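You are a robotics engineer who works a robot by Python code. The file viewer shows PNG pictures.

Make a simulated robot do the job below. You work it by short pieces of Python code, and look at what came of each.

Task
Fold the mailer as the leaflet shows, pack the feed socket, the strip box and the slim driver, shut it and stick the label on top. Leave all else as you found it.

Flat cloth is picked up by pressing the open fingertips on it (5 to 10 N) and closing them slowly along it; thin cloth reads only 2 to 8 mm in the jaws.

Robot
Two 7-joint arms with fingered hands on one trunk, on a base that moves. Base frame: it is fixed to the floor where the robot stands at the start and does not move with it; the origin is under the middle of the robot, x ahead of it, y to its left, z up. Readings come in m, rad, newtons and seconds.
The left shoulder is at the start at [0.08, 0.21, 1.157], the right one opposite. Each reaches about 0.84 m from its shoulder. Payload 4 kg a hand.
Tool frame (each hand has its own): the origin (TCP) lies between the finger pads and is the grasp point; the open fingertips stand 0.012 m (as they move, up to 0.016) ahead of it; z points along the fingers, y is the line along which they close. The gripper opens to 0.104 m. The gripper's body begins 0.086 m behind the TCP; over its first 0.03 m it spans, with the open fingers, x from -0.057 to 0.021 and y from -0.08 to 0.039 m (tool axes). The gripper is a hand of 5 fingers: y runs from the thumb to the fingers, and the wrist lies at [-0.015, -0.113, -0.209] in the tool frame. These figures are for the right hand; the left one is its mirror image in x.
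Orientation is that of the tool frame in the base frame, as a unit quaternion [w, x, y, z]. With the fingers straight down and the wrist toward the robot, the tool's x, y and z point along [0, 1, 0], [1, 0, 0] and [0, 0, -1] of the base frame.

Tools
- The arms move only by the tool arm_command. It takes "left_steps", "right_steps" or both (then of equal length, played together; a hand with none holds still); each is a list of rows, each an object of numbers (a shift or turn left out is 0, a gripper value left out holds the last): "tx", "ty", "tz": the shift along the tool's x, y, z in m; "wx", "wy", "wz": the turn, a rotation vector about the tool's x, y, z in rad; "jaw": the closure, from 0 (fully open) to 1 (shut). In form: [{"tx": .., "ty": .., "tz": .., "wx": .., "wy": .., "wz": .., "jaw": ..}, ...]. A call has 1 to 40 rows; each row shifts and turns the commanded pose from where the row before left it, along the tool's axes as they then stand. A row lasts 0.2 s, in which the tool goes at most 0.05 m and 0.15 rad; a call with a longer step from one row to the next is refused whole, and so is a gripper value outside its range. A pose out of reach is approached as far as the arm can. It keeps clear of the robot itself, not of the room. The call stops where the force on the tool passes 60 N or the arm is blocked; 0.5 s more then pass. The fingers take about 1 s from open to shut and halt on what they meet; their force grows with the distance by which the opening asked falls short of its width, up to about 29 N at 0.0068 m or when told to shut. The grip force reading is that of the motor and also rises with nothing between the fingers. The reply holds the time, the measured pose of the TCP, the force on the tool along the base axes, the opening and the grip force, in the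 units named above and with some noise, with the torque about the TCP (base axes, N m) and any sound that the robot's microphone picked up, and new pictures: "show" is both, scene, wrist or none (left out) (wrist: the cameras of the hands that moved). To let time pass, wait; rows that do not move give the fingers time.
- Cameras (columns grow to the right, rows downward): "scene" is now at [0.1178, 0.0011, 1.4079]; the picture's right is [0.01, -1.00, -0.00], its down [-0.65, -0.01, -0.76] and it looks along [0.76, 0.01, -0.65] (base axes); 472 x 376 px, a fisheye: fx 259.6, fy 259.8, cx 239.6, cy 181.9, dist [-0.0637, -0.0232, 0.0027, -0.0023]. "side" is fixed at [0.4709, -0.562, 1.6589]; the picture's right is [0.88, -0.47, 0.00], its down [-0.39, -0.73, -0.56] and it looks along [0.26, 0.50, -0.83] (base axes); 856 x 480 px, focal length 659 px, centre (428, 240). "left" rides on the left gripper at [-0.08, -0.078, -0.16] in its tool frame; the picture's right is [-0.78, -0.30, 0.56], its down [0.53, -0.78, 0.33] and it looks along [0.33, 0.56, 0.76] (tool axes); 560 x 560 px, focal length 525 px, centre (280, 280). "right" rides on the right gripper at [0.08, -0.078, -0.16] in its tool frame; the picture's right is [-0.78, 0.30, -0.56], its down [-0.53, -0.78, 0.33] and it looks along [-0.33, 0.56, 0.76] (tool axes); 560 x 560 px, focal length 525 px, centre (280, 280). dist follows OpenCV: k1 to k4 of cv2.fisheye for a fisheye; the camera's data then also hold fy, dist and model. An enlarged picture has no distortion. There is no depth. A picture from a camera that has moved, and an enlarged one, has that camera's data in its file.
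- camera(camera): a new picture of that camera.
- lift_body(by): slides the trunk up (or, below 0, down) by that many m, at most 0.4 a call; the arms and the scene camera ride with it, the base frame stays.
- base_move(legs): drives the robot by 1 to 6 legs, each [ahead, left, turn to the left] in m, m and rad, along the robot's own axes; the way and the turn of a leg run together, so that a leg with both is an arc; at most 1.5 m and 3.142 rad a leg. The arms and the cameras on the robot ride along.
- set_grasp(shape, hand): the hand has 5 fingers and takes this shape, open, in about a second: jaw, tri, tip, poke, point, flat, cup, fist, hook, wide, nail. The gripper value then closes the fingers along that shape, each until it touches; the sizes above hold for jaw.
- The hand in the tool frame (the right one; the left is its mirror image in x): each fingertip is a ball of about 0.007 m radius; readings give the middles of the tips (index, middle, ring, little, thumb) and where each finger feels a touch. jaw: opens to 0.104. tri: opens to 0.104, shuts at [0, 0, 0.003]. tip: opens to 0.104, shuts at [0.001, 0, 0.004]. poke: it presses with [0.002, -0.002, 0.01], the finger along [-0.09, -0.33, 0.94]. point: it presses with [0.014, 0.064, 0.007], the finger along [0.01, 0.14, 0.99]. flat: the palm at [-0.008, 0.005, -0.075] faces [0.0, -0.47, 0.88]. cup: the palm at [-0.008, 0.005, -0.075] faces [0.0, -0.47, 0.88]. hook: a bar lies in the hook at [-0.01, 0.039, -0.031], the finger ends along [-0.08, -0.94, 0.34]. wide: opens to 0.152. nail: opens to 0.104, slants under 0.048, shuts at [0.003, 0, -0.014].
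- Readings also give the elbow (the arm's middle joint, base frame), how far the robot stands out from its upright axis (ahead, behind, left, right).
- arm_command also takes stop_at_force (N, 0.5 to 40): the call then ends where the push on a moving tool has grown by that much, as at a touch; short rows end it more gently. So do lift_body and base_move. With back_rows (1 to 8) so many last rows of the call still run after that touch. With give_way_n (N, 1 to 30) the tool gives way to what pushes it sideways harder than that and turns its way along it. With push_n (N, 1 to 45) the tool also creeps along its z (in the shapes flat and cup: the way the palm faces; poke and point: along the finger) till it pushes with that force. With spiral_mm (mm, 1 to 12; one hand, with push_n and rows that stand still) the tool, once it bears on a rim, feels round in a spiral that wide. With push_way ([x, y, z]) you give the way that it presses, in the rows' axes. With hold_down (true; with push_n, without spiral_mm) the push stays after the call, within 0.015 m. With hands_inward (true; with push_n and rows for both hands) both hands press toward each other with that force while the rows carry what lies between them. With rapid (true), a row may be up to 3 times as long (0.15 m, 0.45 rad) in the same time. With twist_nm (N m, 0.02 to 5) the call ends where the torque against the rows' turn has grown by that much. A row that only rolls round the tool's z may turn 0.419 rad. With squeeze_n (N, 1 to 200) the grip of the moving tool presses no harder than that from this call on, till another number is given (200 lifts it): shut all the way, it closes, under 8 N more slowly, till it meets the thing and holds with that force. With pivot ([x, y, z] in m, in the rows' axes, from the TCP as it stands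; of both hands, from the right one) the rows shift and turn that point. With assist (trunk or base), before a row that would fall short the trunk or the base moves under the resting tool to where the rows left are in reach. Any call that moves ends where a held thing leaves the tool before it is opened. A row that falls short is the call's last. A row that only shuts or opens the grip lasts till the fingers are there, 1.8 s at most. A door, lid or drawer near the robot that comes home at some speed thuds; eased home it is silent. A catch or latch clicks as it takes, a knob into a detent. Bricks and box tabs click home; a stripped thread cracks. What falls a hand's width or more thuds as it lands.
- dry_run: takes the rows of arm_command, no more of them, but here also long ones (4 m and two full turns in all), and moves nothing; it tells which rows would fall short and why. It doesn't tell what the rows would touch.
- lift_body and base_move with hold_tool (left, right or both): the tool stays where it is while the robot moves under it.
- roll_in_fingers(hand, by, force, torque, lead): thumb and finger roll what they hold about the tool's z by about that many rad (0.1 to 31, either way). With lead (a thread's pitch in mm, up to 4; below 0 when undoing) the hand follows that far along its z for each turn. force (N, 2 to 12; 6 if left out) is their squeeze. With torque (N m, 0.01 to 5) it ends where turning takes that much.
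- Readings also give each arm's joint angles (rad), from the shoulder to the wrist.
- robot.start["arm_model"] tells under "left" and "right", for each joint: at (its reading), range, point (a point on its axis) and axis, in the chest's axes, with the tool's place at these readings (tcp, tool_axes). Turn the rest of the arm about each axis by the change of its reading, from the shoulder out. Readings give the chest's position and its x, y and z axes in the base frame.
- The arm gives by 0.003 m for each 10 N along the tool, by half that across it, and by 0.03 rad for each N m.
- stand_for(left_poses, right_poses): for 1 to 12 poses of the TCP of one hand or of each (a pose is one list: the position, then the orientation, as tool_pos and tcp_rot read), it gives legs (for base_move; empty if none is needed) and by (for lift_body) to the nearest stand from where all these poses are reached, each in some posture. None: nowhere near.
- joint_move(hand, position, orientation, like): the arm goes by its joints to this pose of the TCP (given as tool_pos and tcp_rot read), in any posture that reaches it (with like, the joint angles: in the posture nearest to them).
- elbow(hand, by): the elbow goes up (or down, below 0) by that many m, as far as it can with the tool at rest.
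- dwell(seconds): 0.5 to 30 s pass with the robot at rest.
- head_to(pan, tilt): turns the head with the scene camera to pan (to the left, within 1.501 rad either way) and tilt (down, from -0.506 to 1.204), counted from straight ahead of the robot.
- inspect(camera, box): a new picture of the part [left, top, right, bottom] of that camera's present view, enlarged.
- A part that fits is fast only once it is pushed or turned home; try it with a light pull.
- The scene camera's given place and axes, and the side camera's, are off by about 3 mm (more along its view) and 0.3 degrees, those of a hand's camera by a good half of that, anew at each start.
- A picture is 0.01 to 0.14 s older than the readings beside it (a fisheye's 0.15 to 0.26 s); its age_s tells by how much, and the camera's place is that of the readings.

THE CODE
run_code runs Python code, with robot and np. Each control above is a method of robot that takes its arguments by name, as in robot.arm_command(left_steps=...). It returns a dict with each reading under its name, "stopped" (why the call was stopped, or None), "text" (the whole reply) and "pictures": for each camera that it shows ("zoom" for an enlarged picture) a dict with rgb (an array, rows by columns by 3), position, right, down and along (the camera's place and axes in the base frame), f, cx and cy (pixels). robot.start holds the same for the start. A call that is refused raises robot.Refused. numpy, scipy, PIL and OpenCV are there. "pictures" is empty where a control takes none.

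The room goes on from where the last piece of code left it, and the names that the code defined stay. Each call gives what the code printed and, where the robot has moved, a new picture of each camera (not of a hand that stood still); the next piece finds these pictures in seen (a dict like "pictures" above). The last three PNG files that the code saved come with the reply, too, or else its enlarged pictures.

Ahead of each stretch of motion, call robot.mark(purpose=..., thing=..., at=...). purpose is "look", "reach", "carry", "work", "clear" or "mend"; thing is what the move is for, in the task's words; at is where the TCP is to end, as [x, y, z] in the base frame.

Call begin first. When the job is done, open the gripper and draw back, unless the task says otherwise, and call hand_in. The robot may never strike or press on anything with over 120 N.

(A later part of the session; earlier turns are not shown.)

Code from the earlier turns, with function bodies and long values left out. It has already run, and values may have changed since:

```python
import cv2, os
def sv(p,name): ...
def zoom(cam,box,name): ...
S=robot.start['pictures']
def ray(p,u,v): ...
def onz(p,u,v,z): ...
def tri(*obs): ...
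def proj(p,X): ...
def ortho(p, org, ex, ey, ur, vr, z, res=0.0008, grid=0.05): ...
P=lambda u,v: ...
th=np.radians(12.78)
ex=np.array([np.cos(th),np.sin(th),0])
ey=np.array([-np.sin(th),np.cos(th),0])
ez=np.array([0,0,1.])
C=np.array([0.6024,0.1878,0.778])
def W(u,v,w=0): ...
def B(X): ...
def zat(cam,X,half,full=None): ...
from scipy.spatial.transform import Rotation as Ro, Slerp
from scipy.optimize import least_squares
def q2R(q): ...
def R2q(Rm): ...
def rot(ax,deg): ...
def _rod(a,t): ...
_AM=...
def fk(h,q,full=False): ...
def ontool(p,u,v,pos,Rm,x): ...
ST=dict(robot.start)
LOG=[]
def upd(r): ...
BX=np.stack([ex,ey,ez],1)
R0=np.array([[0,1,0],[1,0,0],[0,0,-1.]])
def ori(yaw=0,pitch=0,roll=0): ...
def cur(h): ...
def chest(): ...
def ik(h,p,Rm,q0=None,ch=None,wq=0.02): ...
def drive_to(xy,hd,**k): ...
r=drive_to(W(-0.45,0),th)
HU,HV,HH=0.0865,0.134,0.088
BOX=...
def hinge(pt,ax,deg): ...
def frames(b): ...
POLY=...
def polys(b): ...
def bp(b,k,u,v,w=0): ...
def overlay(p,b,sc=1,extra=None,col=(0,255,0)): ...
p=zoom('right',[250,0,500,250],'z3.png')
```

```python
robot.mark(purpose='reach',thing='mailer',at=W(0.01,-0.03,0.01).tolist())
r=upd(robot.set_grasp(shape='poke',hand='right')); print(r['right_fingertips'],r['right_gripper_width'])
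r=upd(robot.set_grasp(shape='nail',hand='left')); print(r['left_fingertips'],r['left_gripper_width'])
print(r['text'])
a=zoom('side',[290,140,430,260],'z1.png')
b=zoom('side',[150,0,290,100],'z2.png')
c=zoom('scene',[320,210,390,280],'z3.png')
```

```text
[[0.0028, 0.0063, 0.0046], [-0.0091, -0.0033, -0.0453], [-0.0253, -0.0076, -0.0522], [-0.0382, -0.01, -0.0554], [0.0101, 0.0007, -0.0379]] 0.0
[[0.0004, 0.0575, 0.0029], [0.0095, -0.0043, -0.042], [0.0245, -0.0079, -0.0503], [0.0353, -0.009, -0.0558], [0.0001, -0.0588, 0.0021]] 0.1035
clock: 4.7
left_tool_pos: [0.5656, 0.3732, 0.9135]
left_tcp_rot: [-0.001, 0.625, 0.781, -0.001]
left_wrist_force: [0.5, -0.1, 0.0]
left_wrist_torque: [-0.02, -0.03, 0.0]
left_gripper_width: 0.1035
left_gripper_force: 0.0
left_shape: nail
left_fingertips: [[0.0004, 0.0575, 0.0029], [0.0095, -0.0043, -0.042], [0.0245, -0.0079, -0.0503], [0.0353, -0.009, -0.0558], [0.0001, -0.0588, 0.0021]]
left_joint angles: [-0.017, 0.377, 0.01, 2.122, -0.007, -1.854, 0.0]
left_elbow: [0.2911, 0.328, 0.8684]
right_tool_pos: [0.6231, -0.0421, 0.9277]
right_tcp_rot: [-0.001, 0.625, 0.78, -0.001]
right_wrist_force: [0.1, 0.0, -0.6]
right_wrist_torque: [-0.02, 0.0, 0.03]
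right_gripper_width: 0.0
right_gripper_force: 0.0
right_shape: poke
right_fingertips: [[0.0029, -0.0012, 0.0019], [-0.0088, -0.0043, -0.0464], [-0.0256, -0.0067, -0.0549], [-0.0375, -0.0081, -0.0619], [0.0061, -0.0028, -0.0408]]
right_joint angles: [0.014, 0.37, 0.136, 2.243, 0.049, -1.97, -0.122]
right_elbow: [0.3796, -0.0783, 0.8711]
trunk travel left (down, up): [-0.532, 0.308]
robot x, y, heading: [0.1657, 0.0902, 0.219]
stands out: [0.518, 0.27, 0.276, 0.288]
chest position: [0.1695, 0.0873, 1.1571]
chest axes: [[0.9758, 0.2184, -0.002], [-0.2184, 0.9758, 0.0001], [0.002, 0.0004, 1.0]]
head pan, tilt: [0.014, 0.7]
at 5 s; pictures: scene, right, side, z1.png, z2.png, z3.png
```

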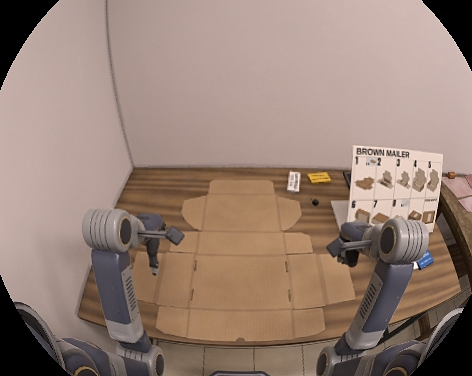

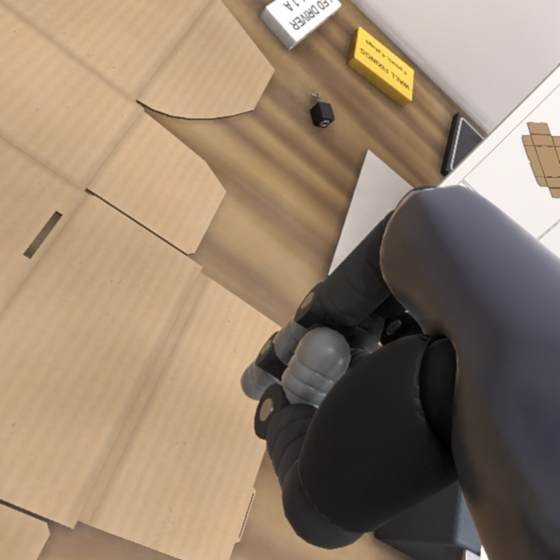

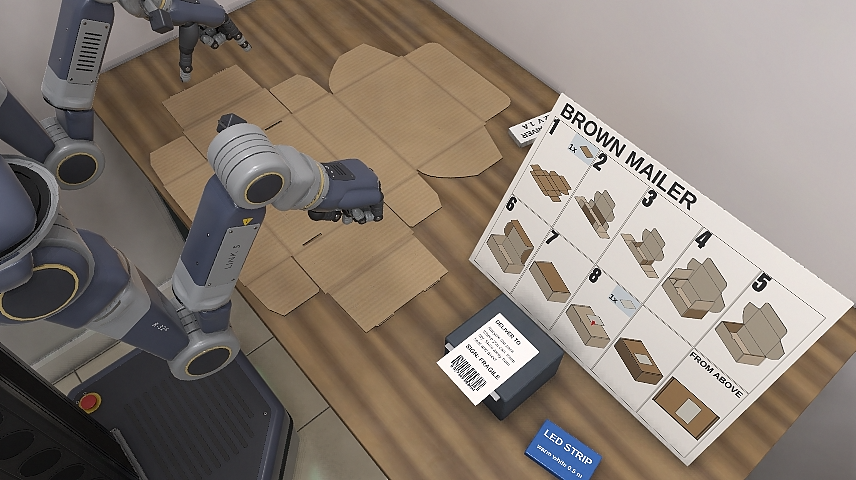

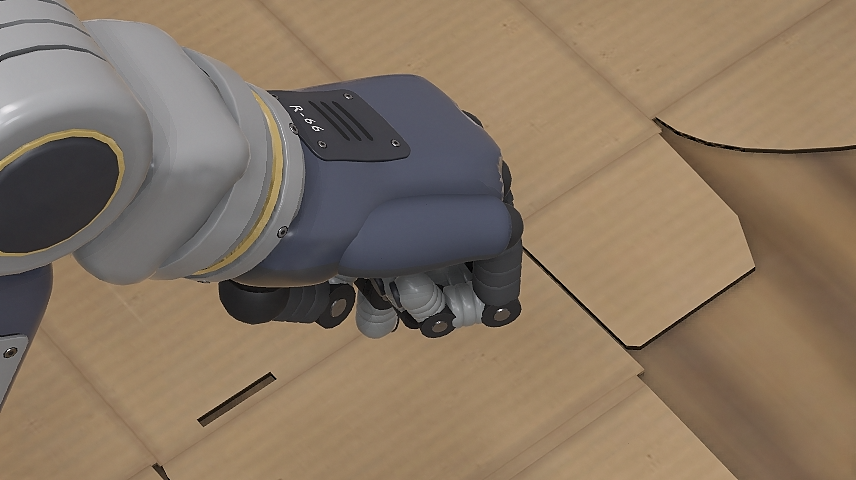

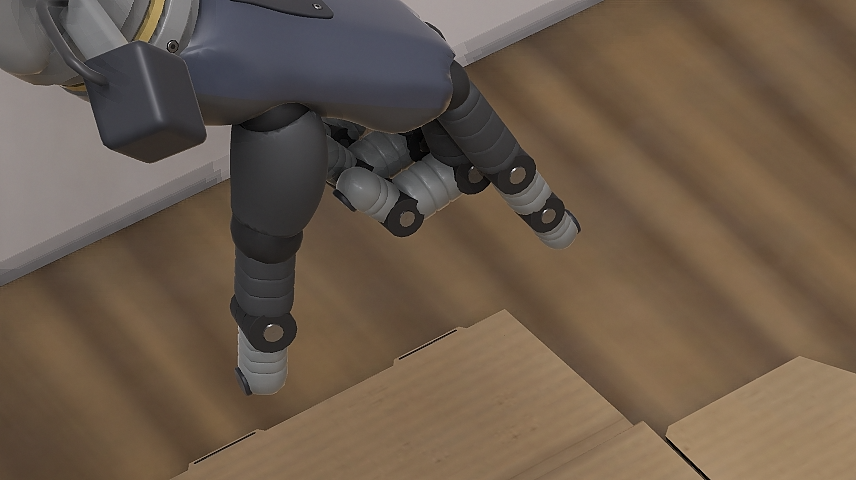

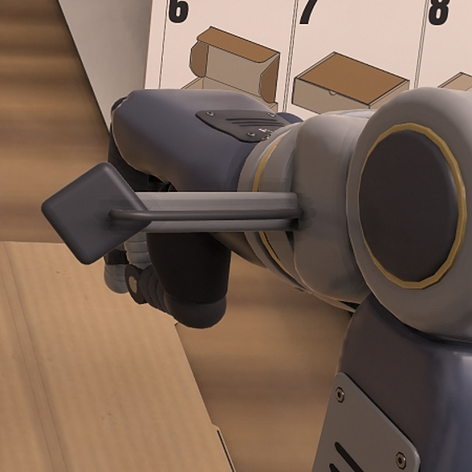

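```python
from scipy.interpolate import PchipInterpolator
from scipy.spatial.transform import RotationSpline
def chain(base,tip,Ls,bulge,k=0.8):
    base=np.array(base,float);tip=np.array(tip,float); d=tip-base; D=np.linalg.norm(d); e1=d/D; e2=np.array(bulge,float); e2=e2-e1*(e2@e1); e2/=np.linalg.norm(e2)
    best=None
    for a in np.linspace(0,2.0,41):
        an=np.array([0,-a,-a*(1+k)]); P_=np.vstack([[0,0],np.cumsum(np.c_[np.cos(an),np.sin(an)]*np.array(Ls)[:,None],0)]); e=abs(np.linalg.norm(P_[-1])-D)
        if best is None or e<best[0]: best=(e,P_)
    P_=best[1]; a=-np.arctan2(P_[-1,1],P_[-1,0]); P_=P_@np.array([[np.cos(a),np.sin(a)],[-np.sin(a),np.cos(a)]])*D/np.linalg.norm(P_[-1])
    return base+P_[:,:1]*e1+P_[:,1:]*e2
MCP=[(0.012,0.030,-0.077),(-0.008,0.030,-0.079),(-0.027,0.026,-0.080),(-0.046,0.020,-0.083)]
_hc={}
def hand_spheres(h,tips=None):
    tips=np.array(ST[h+'_fingertips'] if tips is None else tips,float).copy(); key=(h,tips.round(3).tobytes())
    if key in _hc: return _hc[key]
    if h=='left': tips[:,0]*=-1
    S_=[];N=[]
    def seg(a,b,ra,rb,n,name):
        for t in np.linspace(0,1,n): S_.append([*(np.array(a)*(1-t)+np.array(b)*t),ra*(1-t)+rb*t]); N.append(name)
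    for i,nm in enumerate(['idx','mid','ring','lit']):
        Ls=[0.045,0.028,0.016] if i<3 else [0.04,0.024,0.015]
        P_=chain(MCP[i],tips[i],Ls,[0,0.9,0.45] if tips[i][2]>-0.03 else [0,0.3,1])
        seg(P_[0],P_[1],0.0105,0.0095,5,nm+'1');seg(P_[1],P_[2],0.009,0.0085,4,nm+'2');seg(P_[2],P_[3],0.008,0.007,3,nm+'3')
        seg(np.array(MCP[i])+[0,-0.006,-0.005],(MCP[i][0]*0.6-0.006,-0.04,-0.118),0.015,0.02,6,'palm')
    P_=chain((0.004,-0.029,-0.078),tips[4],[0.04,0.028,0.018],[0,-1,0.3])
    seg(P_[0],P_[1],0.016,0.012,5,'th1');seg(P_[1],P_[2],0.0105,0.0095,4,'th2');seg(P_[2],P_[3],0.0085,0.0075,3,'th3')
    seg((-0.015,-0.055,-0.132),(-0.015,-0.085,-0.172),0.034,0.043,3,'cuff'); seg((-0.025,-0.113,-0.209),(-0.005,-0.113,-0.209),0.052,0.052,2,'wrist')
    seg((0.02,-0.085,-0.168),(0.06,-0.085,-0.168),0.01,0.01,3,'cam'); seg((0.084,-0.085,-0.17),(0.084,-0.085,-0.17),0.024,0.024,1,'cam')
    S_=np.array(S_)
    if h=='left': S_[:,0]*=-1
    _hc[key]=(S_,np.array(N)); return _hc[key]
def hs(h,p=None,Rm=None,tips=None):
    if p is None: p,Rm=cur(h)
    S_,N=hand_spheres(h,tips); return np.c_[S_[:,:3]@Rm.T+p,S_[:,3]],N
def dpoly(X,poly):
    P_=np.array(poly); a=P_; b=np.roll(P_,-1,0); d=b-a
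    q=X[:,None,:2]-a[None]; t=np.clip((q*d).sum(-1)/(d*d).sum(-1),0,1); de=np.linalg.norm(q-t[...,None]*d,axis=-1).min(1)
    cr=d[None,:,0]*q[...,1]-d[None,:,1]*q[...,0]; ins=(cr>=0).all(1)|(cr<=0).all(1)
    return np.hypot(np.where(ins,0,de),X[:,2])
TABW=-0.001
def clear(Sx,N,b,thr=0.006,skip=()):
    out=[]; T=frames(b)
    for k,P_ in POLY.items():
        if k in skip: continue
        X=(Sx[:,:3]-T[k][:3,3])@T[k][:3,:3]; d=dpoly(X,P_)-Sx[:,3]; i=d.argmin()
        if d[i]<thr: out.append('%s/%s:%.0f'%(k,N[i],d[i]*1000))
    if 'table' not in skip:
        d=np.hypot(np.maximum(Sx[:,2]-TABW,0),np.maximum(TABU-Sx[:,0],0))-Sx[:,3]; i=d.argmin()
        if d[i]<thr: out.append('table/%s:%.0f'%(N[i],d[i]*1000))
    return out
TABU=-0.186
def hh(A,NA,Bq,NB):
    d=np.linalg.norm(A[:,None,:3]-Bq[None,:,:3],axis=-1)-A[:,None,3]-Bq[None,:,3]; i,j=np.unravel_index(d.argmin(),d.shape); return '%s-%s:%.0f'%(NA[i],NB[j],d[i,j]*1000)
def path(h,wps,vmax=0.035,wmax=0.12,n=None,start=None,ease=True):
    """wps: list of (pos,R,[jaw]); smooth path from the present pose. returns list of (p,R,jaw)"""
    p0,R0_=start or cur(h); Ps=[np.array(p0)]+[np.array(w[0],float) for w in wps]; Rs=[R0_]+[w[1] for w in wps]
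    J=[JAW[h]]
    for w in wps: J.append(w[2] if len(w)>2 and w[2] is not None else J[-1])
    s=[0]
    for i in range(1,len(Ps)): s.append(s[-1]+max(np.linalg.norm(Ps[i]-Ps[i-1])/vmax,np.linalg.norm(Ro.from_matrix(Rs[i]@Rs[i-1].T).as_rotvec())/wmax,abs(J[i]-J[i-1])*4,0.05))
    s=np.array(s); fp=PchipInterpolator(s,np.array(Ps)); sl=Slerp(s,Ro.from_matrix(np.array(Rs)))
    m=n or max(1,int(np.ceil(s[-1]+(1 if ease else 0))))
    while True:
        if ease and m>2: sp=np.ones(m); sp[0]=sp[-1]=0.5
        else: sp=np.ones(m)
        t=np.clip(np.cumsum(sp)/sp.sum()*s[-1],0,s[-1]); Pp=fp(t); Rr=sl(t).as_matrix()
        dp=np.linalg.norm(np.diff(np.vstack([p0,Pp]),axis=0),axis=1).max()
        if dp<0.0495 or n: break
        m+=1
    Jj=np.interp(t,s,J); return [(Pp[i],Rr[i],float(Jj[i])) for i in range(m)]
def rows(h,pa,start=None):
    p,Rm=start or cur(h); out=[]; j0=JAW[h]
    for q,Rq,j in pa:
        t=Rm.T@(q-p); w=Ro.from_matrix(Rm.T@Rq).as_rotvec(); d=dict(tx=t[0],ty=t[1],tz=t[2],wx=w[0],wy=w[1],wz=w[2]); d={k:float(v) for k,v in d.items()}
        if j is not None and abs(j-j0)>1e-6: d['jaw']=float(np.clip(j,0,1)); j0=j
        out.append(d); p,Rm=q,Rq
    return out
JAW={'left':0.,'right':0.}
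def brief(r,hands=('left','right')):
    print('t=%.1f'%r['clock'],'stopped:',r['stopped'])
    for h in hands:
        p,Rm=cur(h); print(' ',h,p,'F',(BX.T@np.array(ST[h+'_wrist_force'])).round(1),'w',ST[h+'_gripper_width'],'g',ST[h+'_gripper_force'],'q',np.round(ST[h+'_joint angles'],2))
    known=('clock','left_tool','left_tcp','left_wrist_f','left_wrist_t','left_gripper','left_shape','left_fingertips','left_joint','left_elbow','right_tool','right_tcp','right_wrist_f','right_wrist_t','right_gripper','right_shape','right_fingertips','right_joint','right_elbow','trunk travel','robot x','stands out','chest ','head pan')
    for l in r['text'].split('\n'):
        if l.strip() and not l.startswith(known): print('   |',l)
def plan(L=None,R=None,**k):
    pa={}
    if L: pa['left']=path('left',L,**k)
    if R: pa['right']=path('right',R,**k)
    if len(pa)==2:
        m=max(len(v) for v in pa.values()); pa={'left':path('left',L,n=m,**k),'right':path('right',R,n=m,**k)}
    return pa
def dry(pa):
    r=robot.dry_run(**{h+'_steps':rows(h,v) for h,v in pa.items()}); print('dry:',r['text'][:600])
def run(pa,hold=0,quiet=False,**k):
    a={h+'_steps':rows(h,v)+[{}]*hold for h,v in pa.items()}
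    r=upd(robot.arm_command(**a,**k))
    for h,v in pa.items():
        if v[-1][2] is not None: JAW[h]=v[-1][2]
    if not quiet: brief(r,list(pa))
    return r
def check(pa,b=None,thr=0.006,tips={},skip=(),every=1):
    n=len(next(iter(pa.values())))
    for i in range(0,n,every):
        Hs={h:(hs(h,pa[h][i][0],pa[h][i][1],tips.get(h)) if h in pa else hs(h)) for h in('left','right')}
        bb=(b(i) if callable(b) else b) or BOX
        print(i,*[(h[0],pa[h][i][0].round(3).tolist(),clear(*Hs[h],bb,thr,skip)) for h in pa],hh(*Hs['left'],*Hs['right']))
def tipw(h,i): p,Rm=cur(h); return p+Rm@np.array(ST[h+'_fingertips'][i])
def at(pt,Rm,off): return np.array(pt,float)-Rm@np.array(off,float)
sv(overlay(b,None,1,np.vstack([hs('left')[0]])),'z1.png'); sv(overlay(a,None,1,hs('right')[0]),'z2.png')
pa=plan(L=[((-0.08,0.14,0.11),ori(-5,10),0.3),((-0.165,0.09,0.03),ori(-10,20),0.56)],R=[((0.01,-0.09,0.08),ori(20,0)),((0.025,-0.04,0.02),ori(30,0))])
check(pa); dry(pa)
```

```text
0 ('l', [-0.01, 0.181, 0.134], []) ('r', [-0.026, -0.212, 0.145], []) cam-cam:181
1 ('l', [-0.038, 0.164, 0.127], []) ('r', [-0.016, -0.179, 0.134], []) cam-cam:145
2 ('l', [-0.065, 0.149, 0.117], []) ('r', [-0.007, -0.149, 0.119], []) cam-cam:123
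3 ('l', [-0.089, 0.134, 0.105], []) ('r', [0.001, -0.12, 0.102], []) cam-cam:118
4 ('l', [-0.113, 0.121, 0.089], []) ('r', [0.009, -0.094, 0.084], []) cam-cam:127
5 ('l', [-0.135, 0.108, 0.068], []) ('r', [0.016, -0.071, 0.062], []) palm-cam:113
6 ('l', [-0.155, 0.096, 0.043], []) ('r', [0.022, -0.05, 0.035], []) palm-cam:104
7 ('l', [-0.165, 0.09, 0.03], []) ('r', [0.025, -0.04, 0.02], []) palm-cam:103
dry: every row is in reach
left fingertips at the last pose, as now bent (base frame): [[0.476, 0.243, 0.825], [0.402, 0.248, 0.846], [0.394, 0.264, 0.852], [0.391, 0.275, 0.857], [0.366, 0.238, 0.786]]
right fingertips at the last pose, as now bent (base frame): [[0.632, 0.156, 0.798], [0.638, 0.145, 0.847], [0.647, 0.132, 0.855], [0.655, 0.122, 0.862], [0.629, 0.157, 0.841]]
at 5 s; pictures: scene, side, z1.png, z2.png
```

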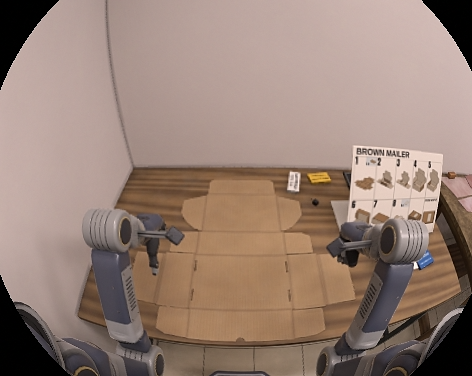

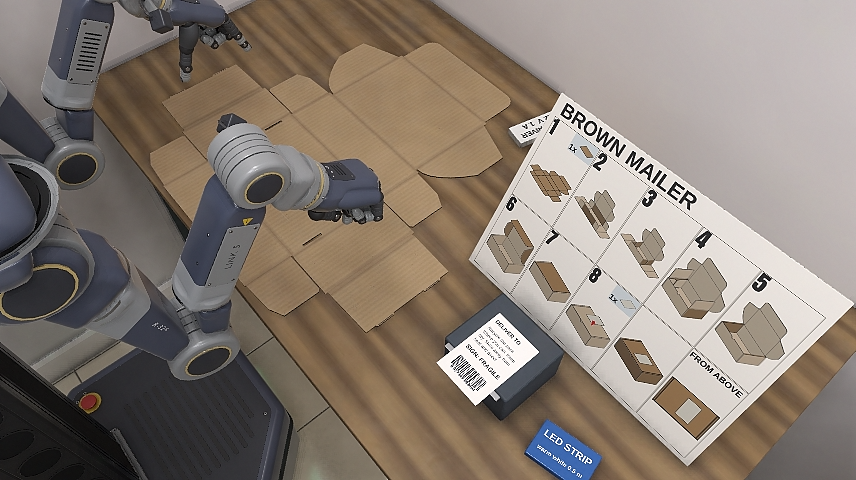

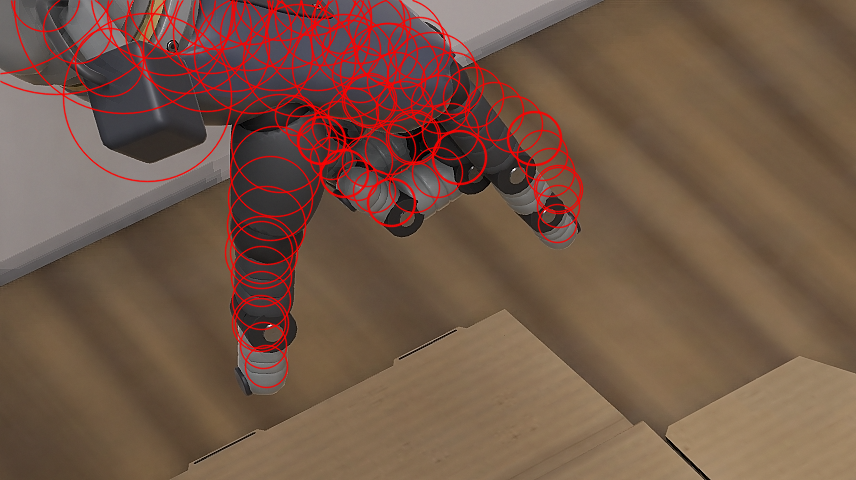

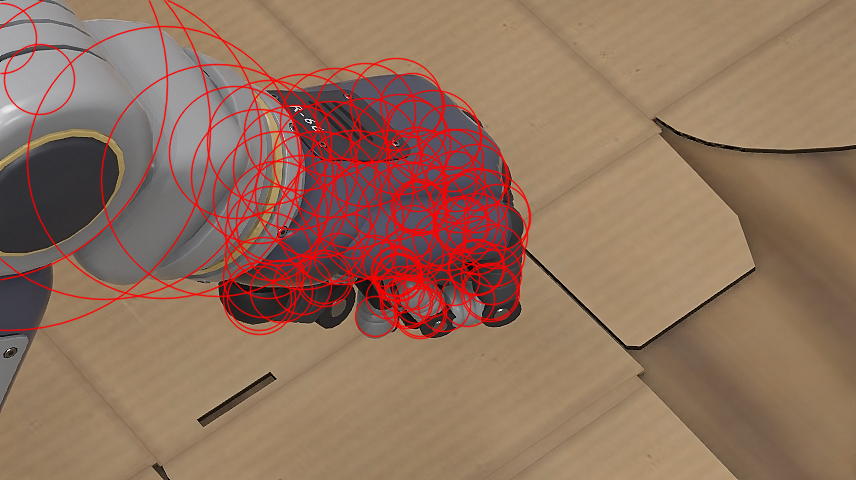

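```python
robot.mark(purpose='reach',thing='mailer front wall',at=W(-0.16,0.09,0.03).tolist())
pa=plan(L=[((-0.08,0.14,0.11),ori(-5,10),0.3),((-0.16,0.09,0.032),ori(-10,20),0.56)],R=[((0.01,-0.09,0.08),ori(20,0)),((0.025,-0.04,0.018),ori(30,0))])
r=run(pa); print(ST['left_fingertips'], tipw('left',4), tipw('left',0))
Lp=robot.camera(camera='left')['pictures']['left']
a=zoom('left',[200,300,460,560],'z1.png')
b=zat('side',W(*cur('left')[0]),45,S['side']); sv(b,'z2.png')
```

```text
t=7.5 stopped: None
  left [-0.161   0.0924  0.0309] F [-1.3 -0.1 -0.2] w 0.0461 g 0.1 q [-0.18 -0.9  -0.34  2.31 -0.71 -0.51  0.54]
  right [ 0.0259 -0.0387  0.0199] F [ 0.1 -0.3  0.4] w 0.0 g 0.0 q [-0.25  0.25 -0.09  1.76  0.14 -1.37 -0.16]
   | left joints allow a turn about the tool's z of: [2.094, -0.175]
   | right joints allow a turn about the tool's z of: [3.316, -3.316]
[[0.0, 0.03, -0.0138], [0.0089, -0.0039, -0.0472], [0.025, -0.0073, -0.0552], [0.0378, -0.008, -0.062], [-0.0013, -0.0311, -0.0153]] [-0.1952  0.0973  0.0348] [-0.1378  0.0883  0.054 ]
at 8 s; pictures: scene, right, left, side, z1.png, z2.png
```

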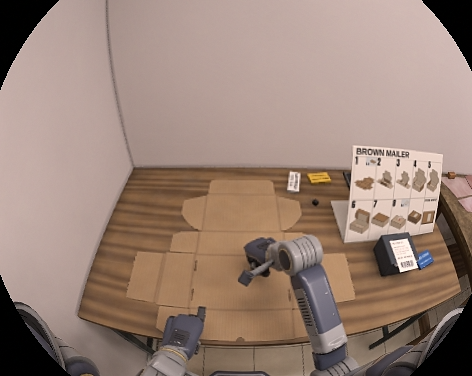

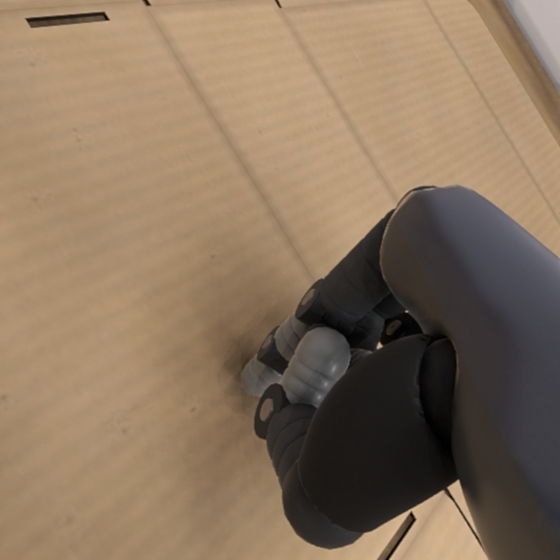

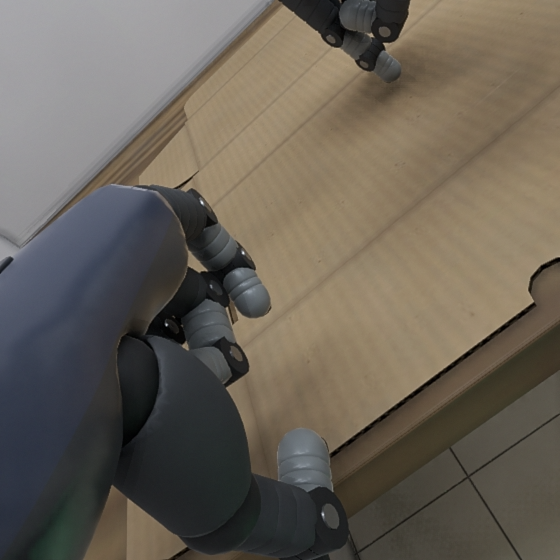

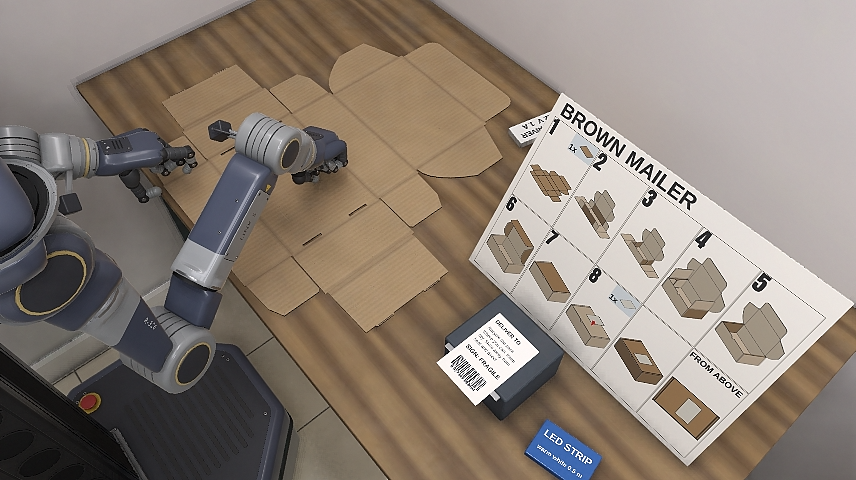

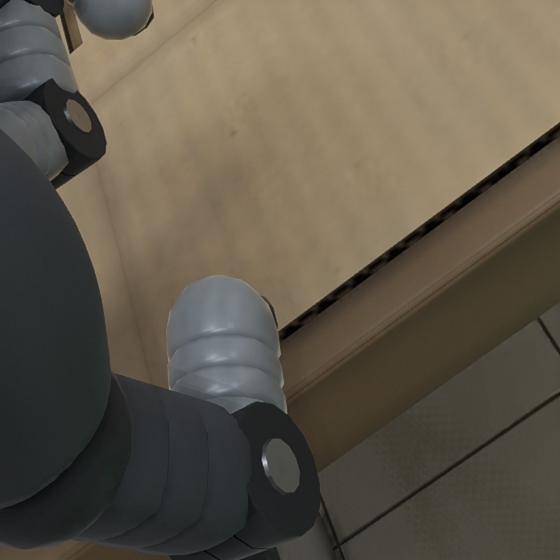

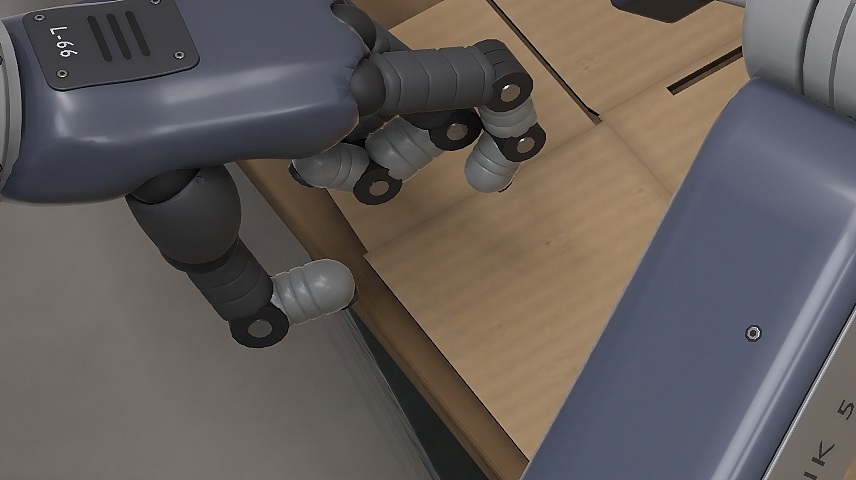

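```python
pL,RL=cur('left')
def tl(X,h='left'): p,Rm=cur(h); return Rm.T@(B(X)-p)
for n,o1,o2 in [('IPscrew',(281,466),(260,328)),('ball',(222,330),(326,288)),('nail',(272,308),(356,299))]:
    X,e=tri((a,*o1),(b,*o2)); print(n,tl(X),B(X),np.round(e,4))
X,e=tri((Lp,230,278),(b,510,93)); 
X,e=tri((Lp,245,258),(b,526,145)); print('idxDIP',tl(X),e)
X,e=tri((Lp,253,299),(b,487,170)); print('idx ball',tl(X),e)
print('edge',[B(onz(a,u,v,0.778)) for u,v in [(290,325),(555,127)]],'table edge',[B(onz(a,u,v,0.7765)) for u,v in [(295,390),(555,195)]])
c=robot.inspect(camera='side',box=[135,180,175,205])['pictures']['zoom']; sv(c,'z1.png')
sv(overlay(Lp,BOX,2,[[*tipw('left',4),0.0075],[*tipw('left',0),0.007],[*tipw('right',0),0.007]]),'z2.png')
```

```text
IPscrew [-0.0066 -0.052  -0.0199] [-0.217   0.0958  0.0321] [0.0001 0.0001]
ball [-0.0013 -0.0309 -0.0127] [-0.1942  0.0971  0.0324] [0.0006 0.0006]
nail [-0.0046 -0.0279 -0.0036] [-0.1889  0.0928  0.0249] [0.0006 0.0006]
idxDIP [-0.0054  0.0458 -0.0156] [np.float64(0.00022750707422440898), np.float64(0.00022750707422428305)]
idx ball [-0.0009  0.0302 -0.0121] [np.float64(3.905703644869627e-06), np.float64(3.905703644874089e-06)]
edge [array([-0.1736,  0.1007,  0.    ]), array([-0.1736,  0.0434,  0.    ])] table edge [array([-0.1839,  0.1048, -0.0015]), array([-0.1832,  0.0501, -0.0015])]
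at 8 s; pictures: z1.png, z2.png
```

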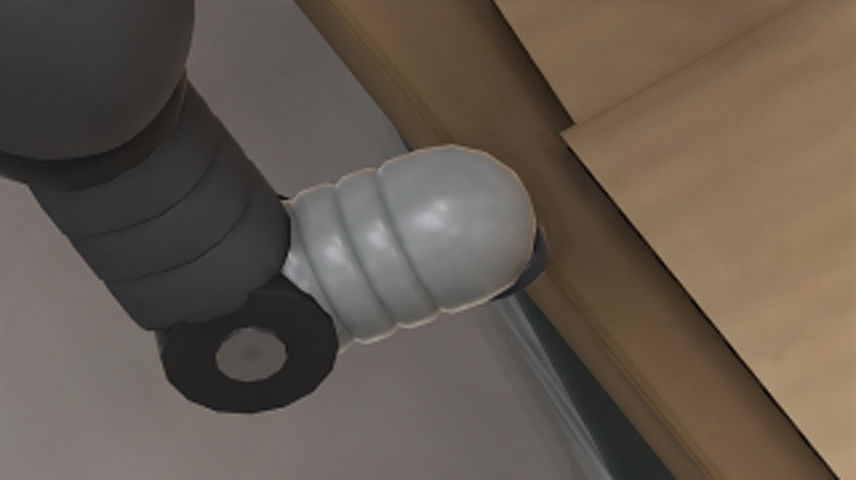

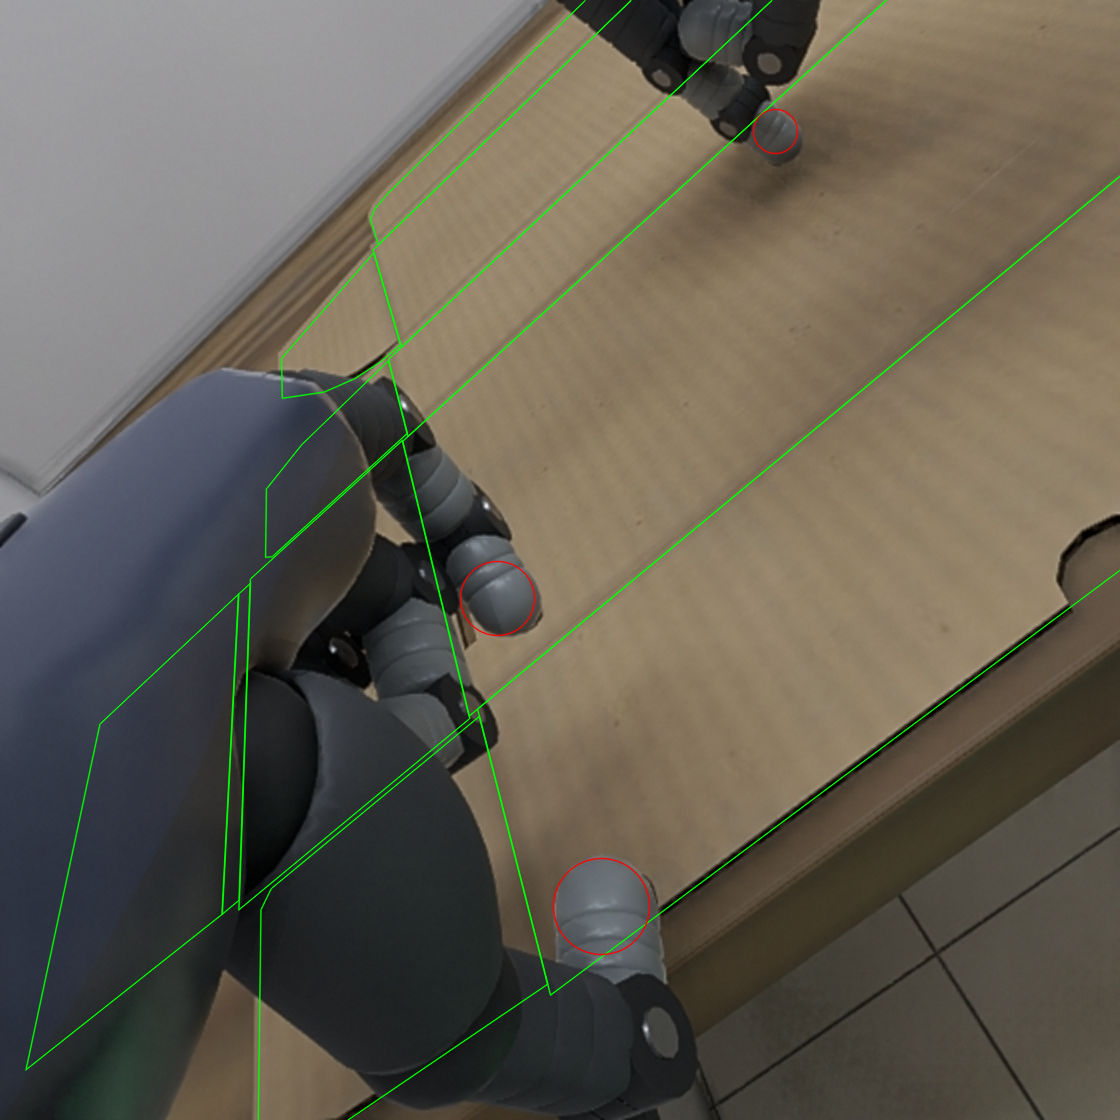

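```python
NAIL={'left':np.array([-0.0015,-0.027,-0.006]),'right':np.array([0.0015,-0.027,-0.006])}
def down_in_tool(h): p,Rm=cur(h); return (Rm.T@np.array([0,0,-1.])).tolist()
robot.mark(purpose='work',thing='mailer base (hold down)',at=W(0.025,-0.04,0.01).tolist())
r=upd(robot.arm_command(right_steps=[{'tz':0.004},{'tz':0.002},{},{},{},{}],push_n=10,push_way=down_in_tool('right'),hold_down=True)); brief(r,['right']); print(tipw('right',0),ST['right_fingertips'][0])
robot.mark(purpose='reach',thing='mailer front wall',at=W(-0.153,0.08,0.0).tolist())
Rm=ori(-5,6)
pa=plan(L=[(at((-0.182,0.085,0.012),ori(-7,10),NAIL['left']),ori(-7,10)),(at((-0.1795,0.08,0.004),Rm,NAIL['left']),Rm)],vmax=0.012,wmax=0.08)
check(pa)
r=run(pa); print(tipw('left',4))
a=zoom('left',[200,300,460,560],'z1.png')
b=zat('side',W(*cur('left')[0]),35,S['side']); sv(b,'z2.png')
```

```text
t=9.0 stopped: None
  right [ 0.0258 -0.0381  0.015 ] F [-0.8 -0.2  9.8] w 0.0 g 0.1 q [-0.25  0.24 -0.09  1.75  0.14 -1.34 -0.17]
   | left_mean force: [0.27, -0.18, -0.03]
   | right_mean force: [-0.04, 0.94, 10.91]
   | right_still pressing with: 10
   | right_touch: [[0.0053, 0.0013, 0.0101], -, -, -, -]
   | right joints allow a turn about the tool's z of: [3.316, -3.316]
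[ 0.0224 -0.0367  0.0128] [0.0029, -0.0023, 0.0022]
0 ('l', [-0.159, 0.09, 0.028], []) palm-cam:95
1 ('l', [-0.157, 0.087, 0.021], []) palm-cam:93
2 ('l', [-0.155, 0.084, 0.013], []) palm-cam:92
3 ('l', [-0.153, 0.081, 0.005], []) palm-cam:93
4 ('l', [-0.152, 0.079, 0.001], []) palm-cam:94
t=10.5 stopped: None
  left [-0.1522  0.0784  0.002 ] F [-0.1  0.   0.2] w 0.0461 g 0.1 q [-0.07 -0.62 -0.5   2.25 -0.59 -0.98  0.45]
   | right_still pressing with: 10
   | right_touch: [[0.0047, 0.0026, 0.0116], -, -, -, -]
   | left joints allow a turn about the tool's z of: [1.92, -0.873]
[-0.1848  0.0799  0.0138]
at 10 s; pictures: scene, right, left, side, z1.png, z2.png
```

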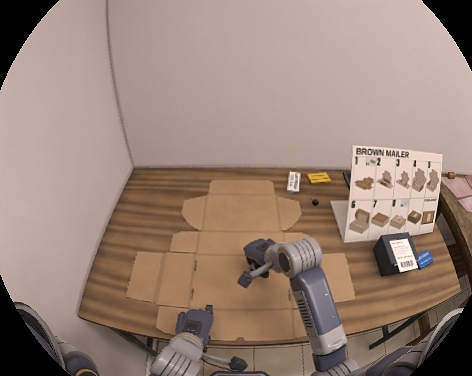

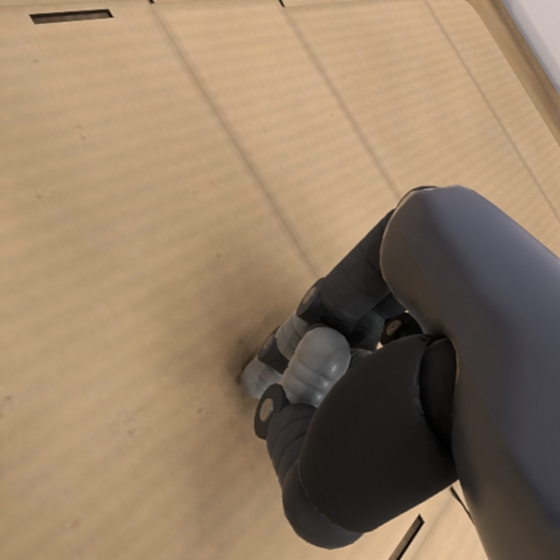

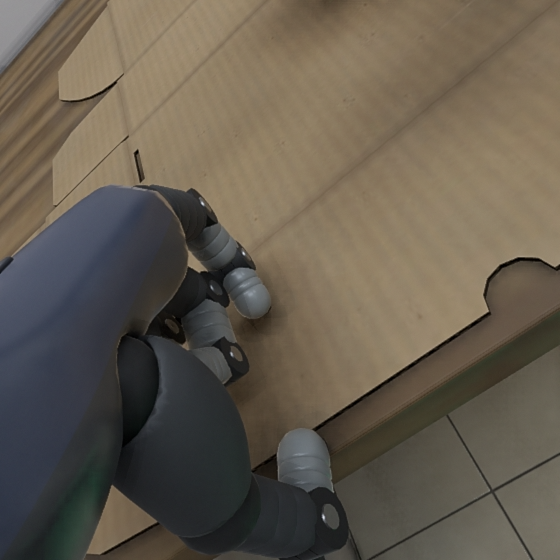

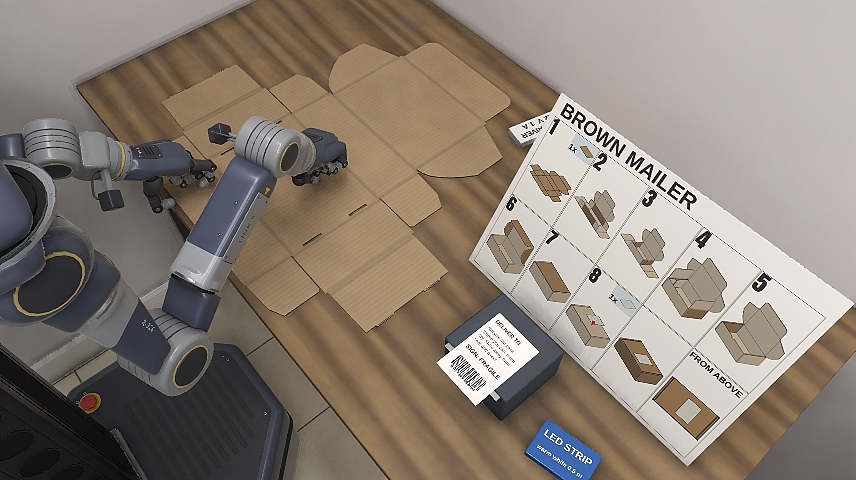

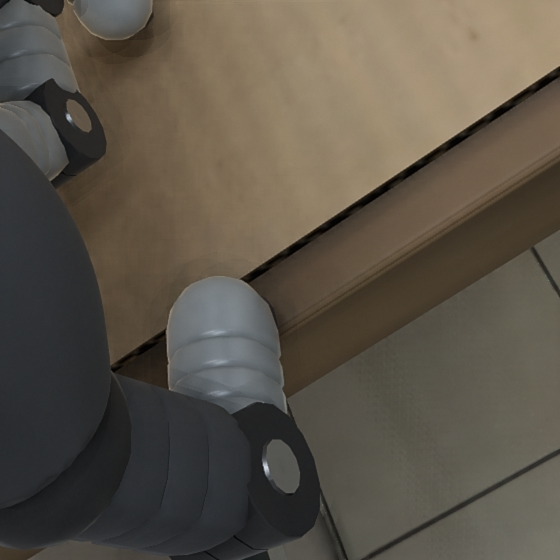

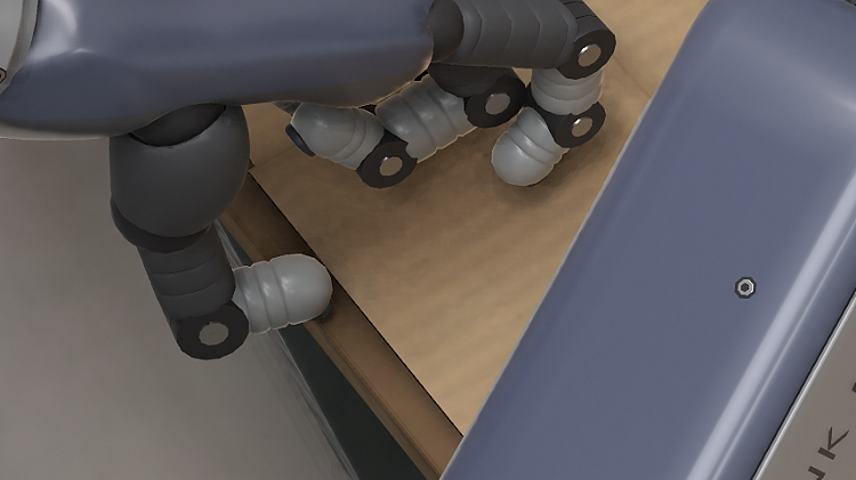

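```python
def line_rows(h,d,n):
    p,Rm=cur(h); t=Rm.T@np.array(d,float)/n; return [dict(tx=float(t[0]),ty=float(t[1]),tz=float(t[2])) for _ in range(n)]
robot.mark(purpose='work',thing='mailer front wall',at=W(-0.138,0.078,0.0).tolist())
r=upd(robot.arm_command(left_steps=[{},{},{},{}]+line_rows('left',(0.014,0,0),5),push_n=3,push_way=down_in_tool('left'))); brief(r); print(tipw('left',4),ST['left_fingertips'])
a=zoom('left',[200,300,460,560],'z1.png')
b=zat('side',W(*cur('left')[0]),35,S['side']); sv(b,'z2.png')
```

```text
t=12.8 stopped: None
  left [-0.14    0.0788 -0.0014] F [-4.8  1.   2.6] w 0.0459 g 0.1 q [-0.06 -0.56 -0.49  2.22 -0.54 -1.01  0.43]
  right [ 0.0266 -0.0391  0.0175] F [ 0.   0.  11.4] w 0.0 g 0.0 q [-0.25  0.24 -0.09  1.75  0.14 -1.34 -0.17]
   | left_touch: [-, -, -, -, [0.0016, -0.029, -0.0074]]
   | right_still pressing with: 10
   | right_touch: [[0.004, 0.0095, 0.0122], -, -, -, -]
   | left joints allow a turn about the tool's z of: [1.92, -1.222]
[-0.1726  0.0798  0.0106] [[0.0, 0.03, -0.0138], [0.0089, -0.0039, -0.0472], [0.025, -0.0073, -0.0552], [0.0378, -0.008, -0.062], [-0.0018, -0.0311, -0.0153]]
at 13 s; pictures: scene, left, side, z1.png, z2.png
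```

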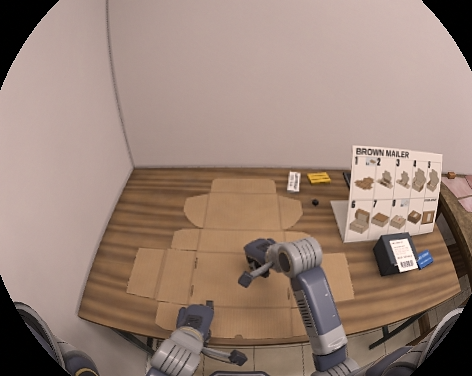

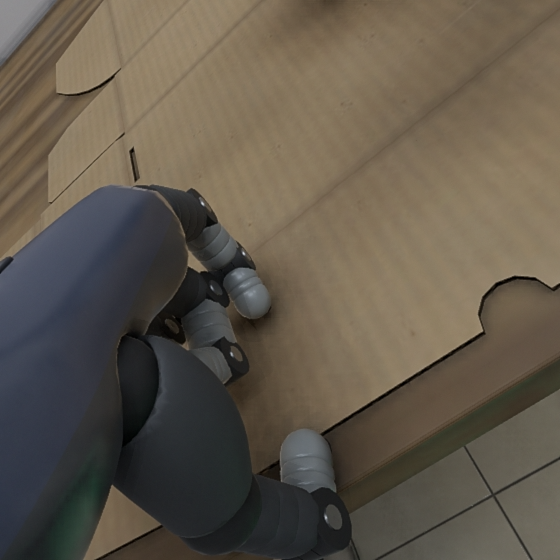

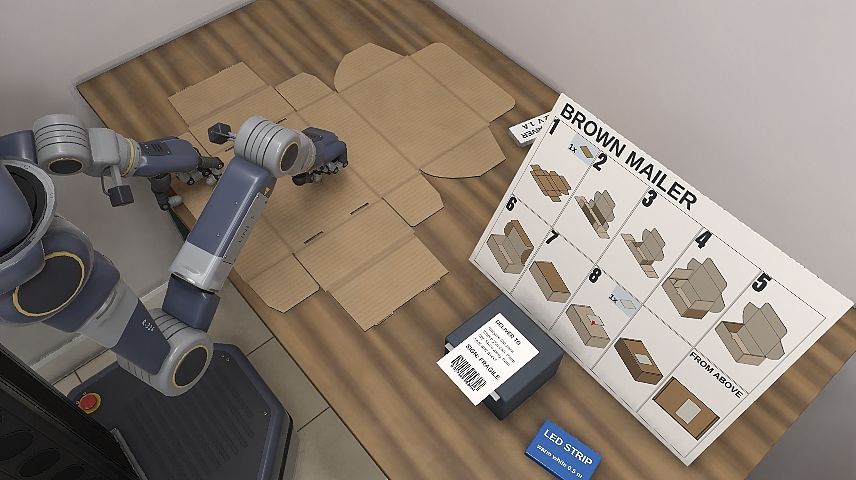

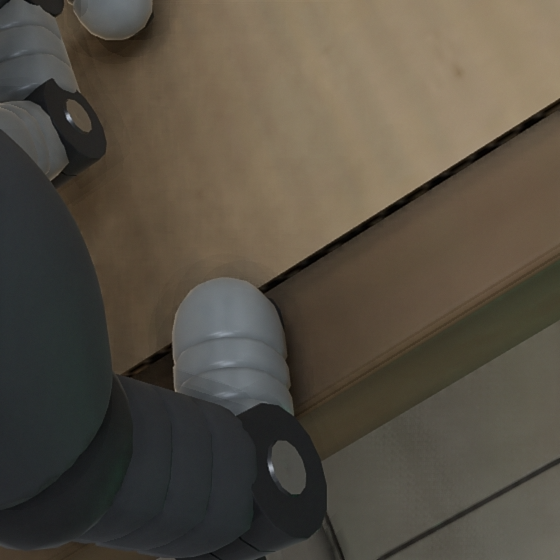

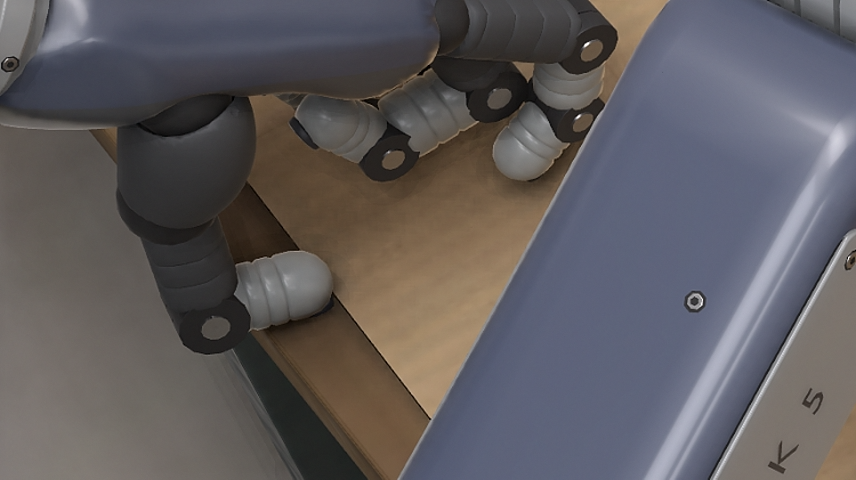

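```python
C=np.array([0.6024,0.1878,0.781]); TABW=-0.001
def cam(c): return robot.camera(camera=c)['pictures'][c]
def fit(obs,free,b=None,verbose=True,top=0.0):
    b=dict(b or BOX); sc=np.array([0.001 if k in('u','v','w') else 1 for k in free]); x0=np.array([b.get(k,0) for k in free])/sc
    def f(x):
        bb=dict(b); bb.update(zip(free,x*sc)); T=frames(bb); e=[]
        for p,u,v,k,pt in obs:
            X=W(*(T[k]@np.array([pt[0],pt[1],pt[2] if len(pt)>2 else top,1.]))[:3]); dist=np.linalg.norm(X-p['position'])
            e+=list((proj(p,X)[0]-[u,v])*dist/p['f']*1000)
        return np.r_[e,0.002*(x-x0)]
    s=least_squares(f,x0); b.update({k:float(v) for k,v in zip(free,s.x*sc)})
    if verbose: print({k:round(b[k],4) for k in free},'res mm',f(s.x)[:-len(free)].round(1))
    return b
Lp=cam('left'); Rp=cam('right')
sc_=zoom('scene',[120,160,360,376],'z2.png'); sv(overlay(sc_,None,2),'z2.png')
sv(np.hstack([overlay(Lp,None,1.5),overlay(Rp,None,1.5)]),'z1.png')
sd=zoom('side',[130,30,530,340],'z3.png')
```

```text
at 13 s; pictures: z2.png, z1.png, z3.png
```

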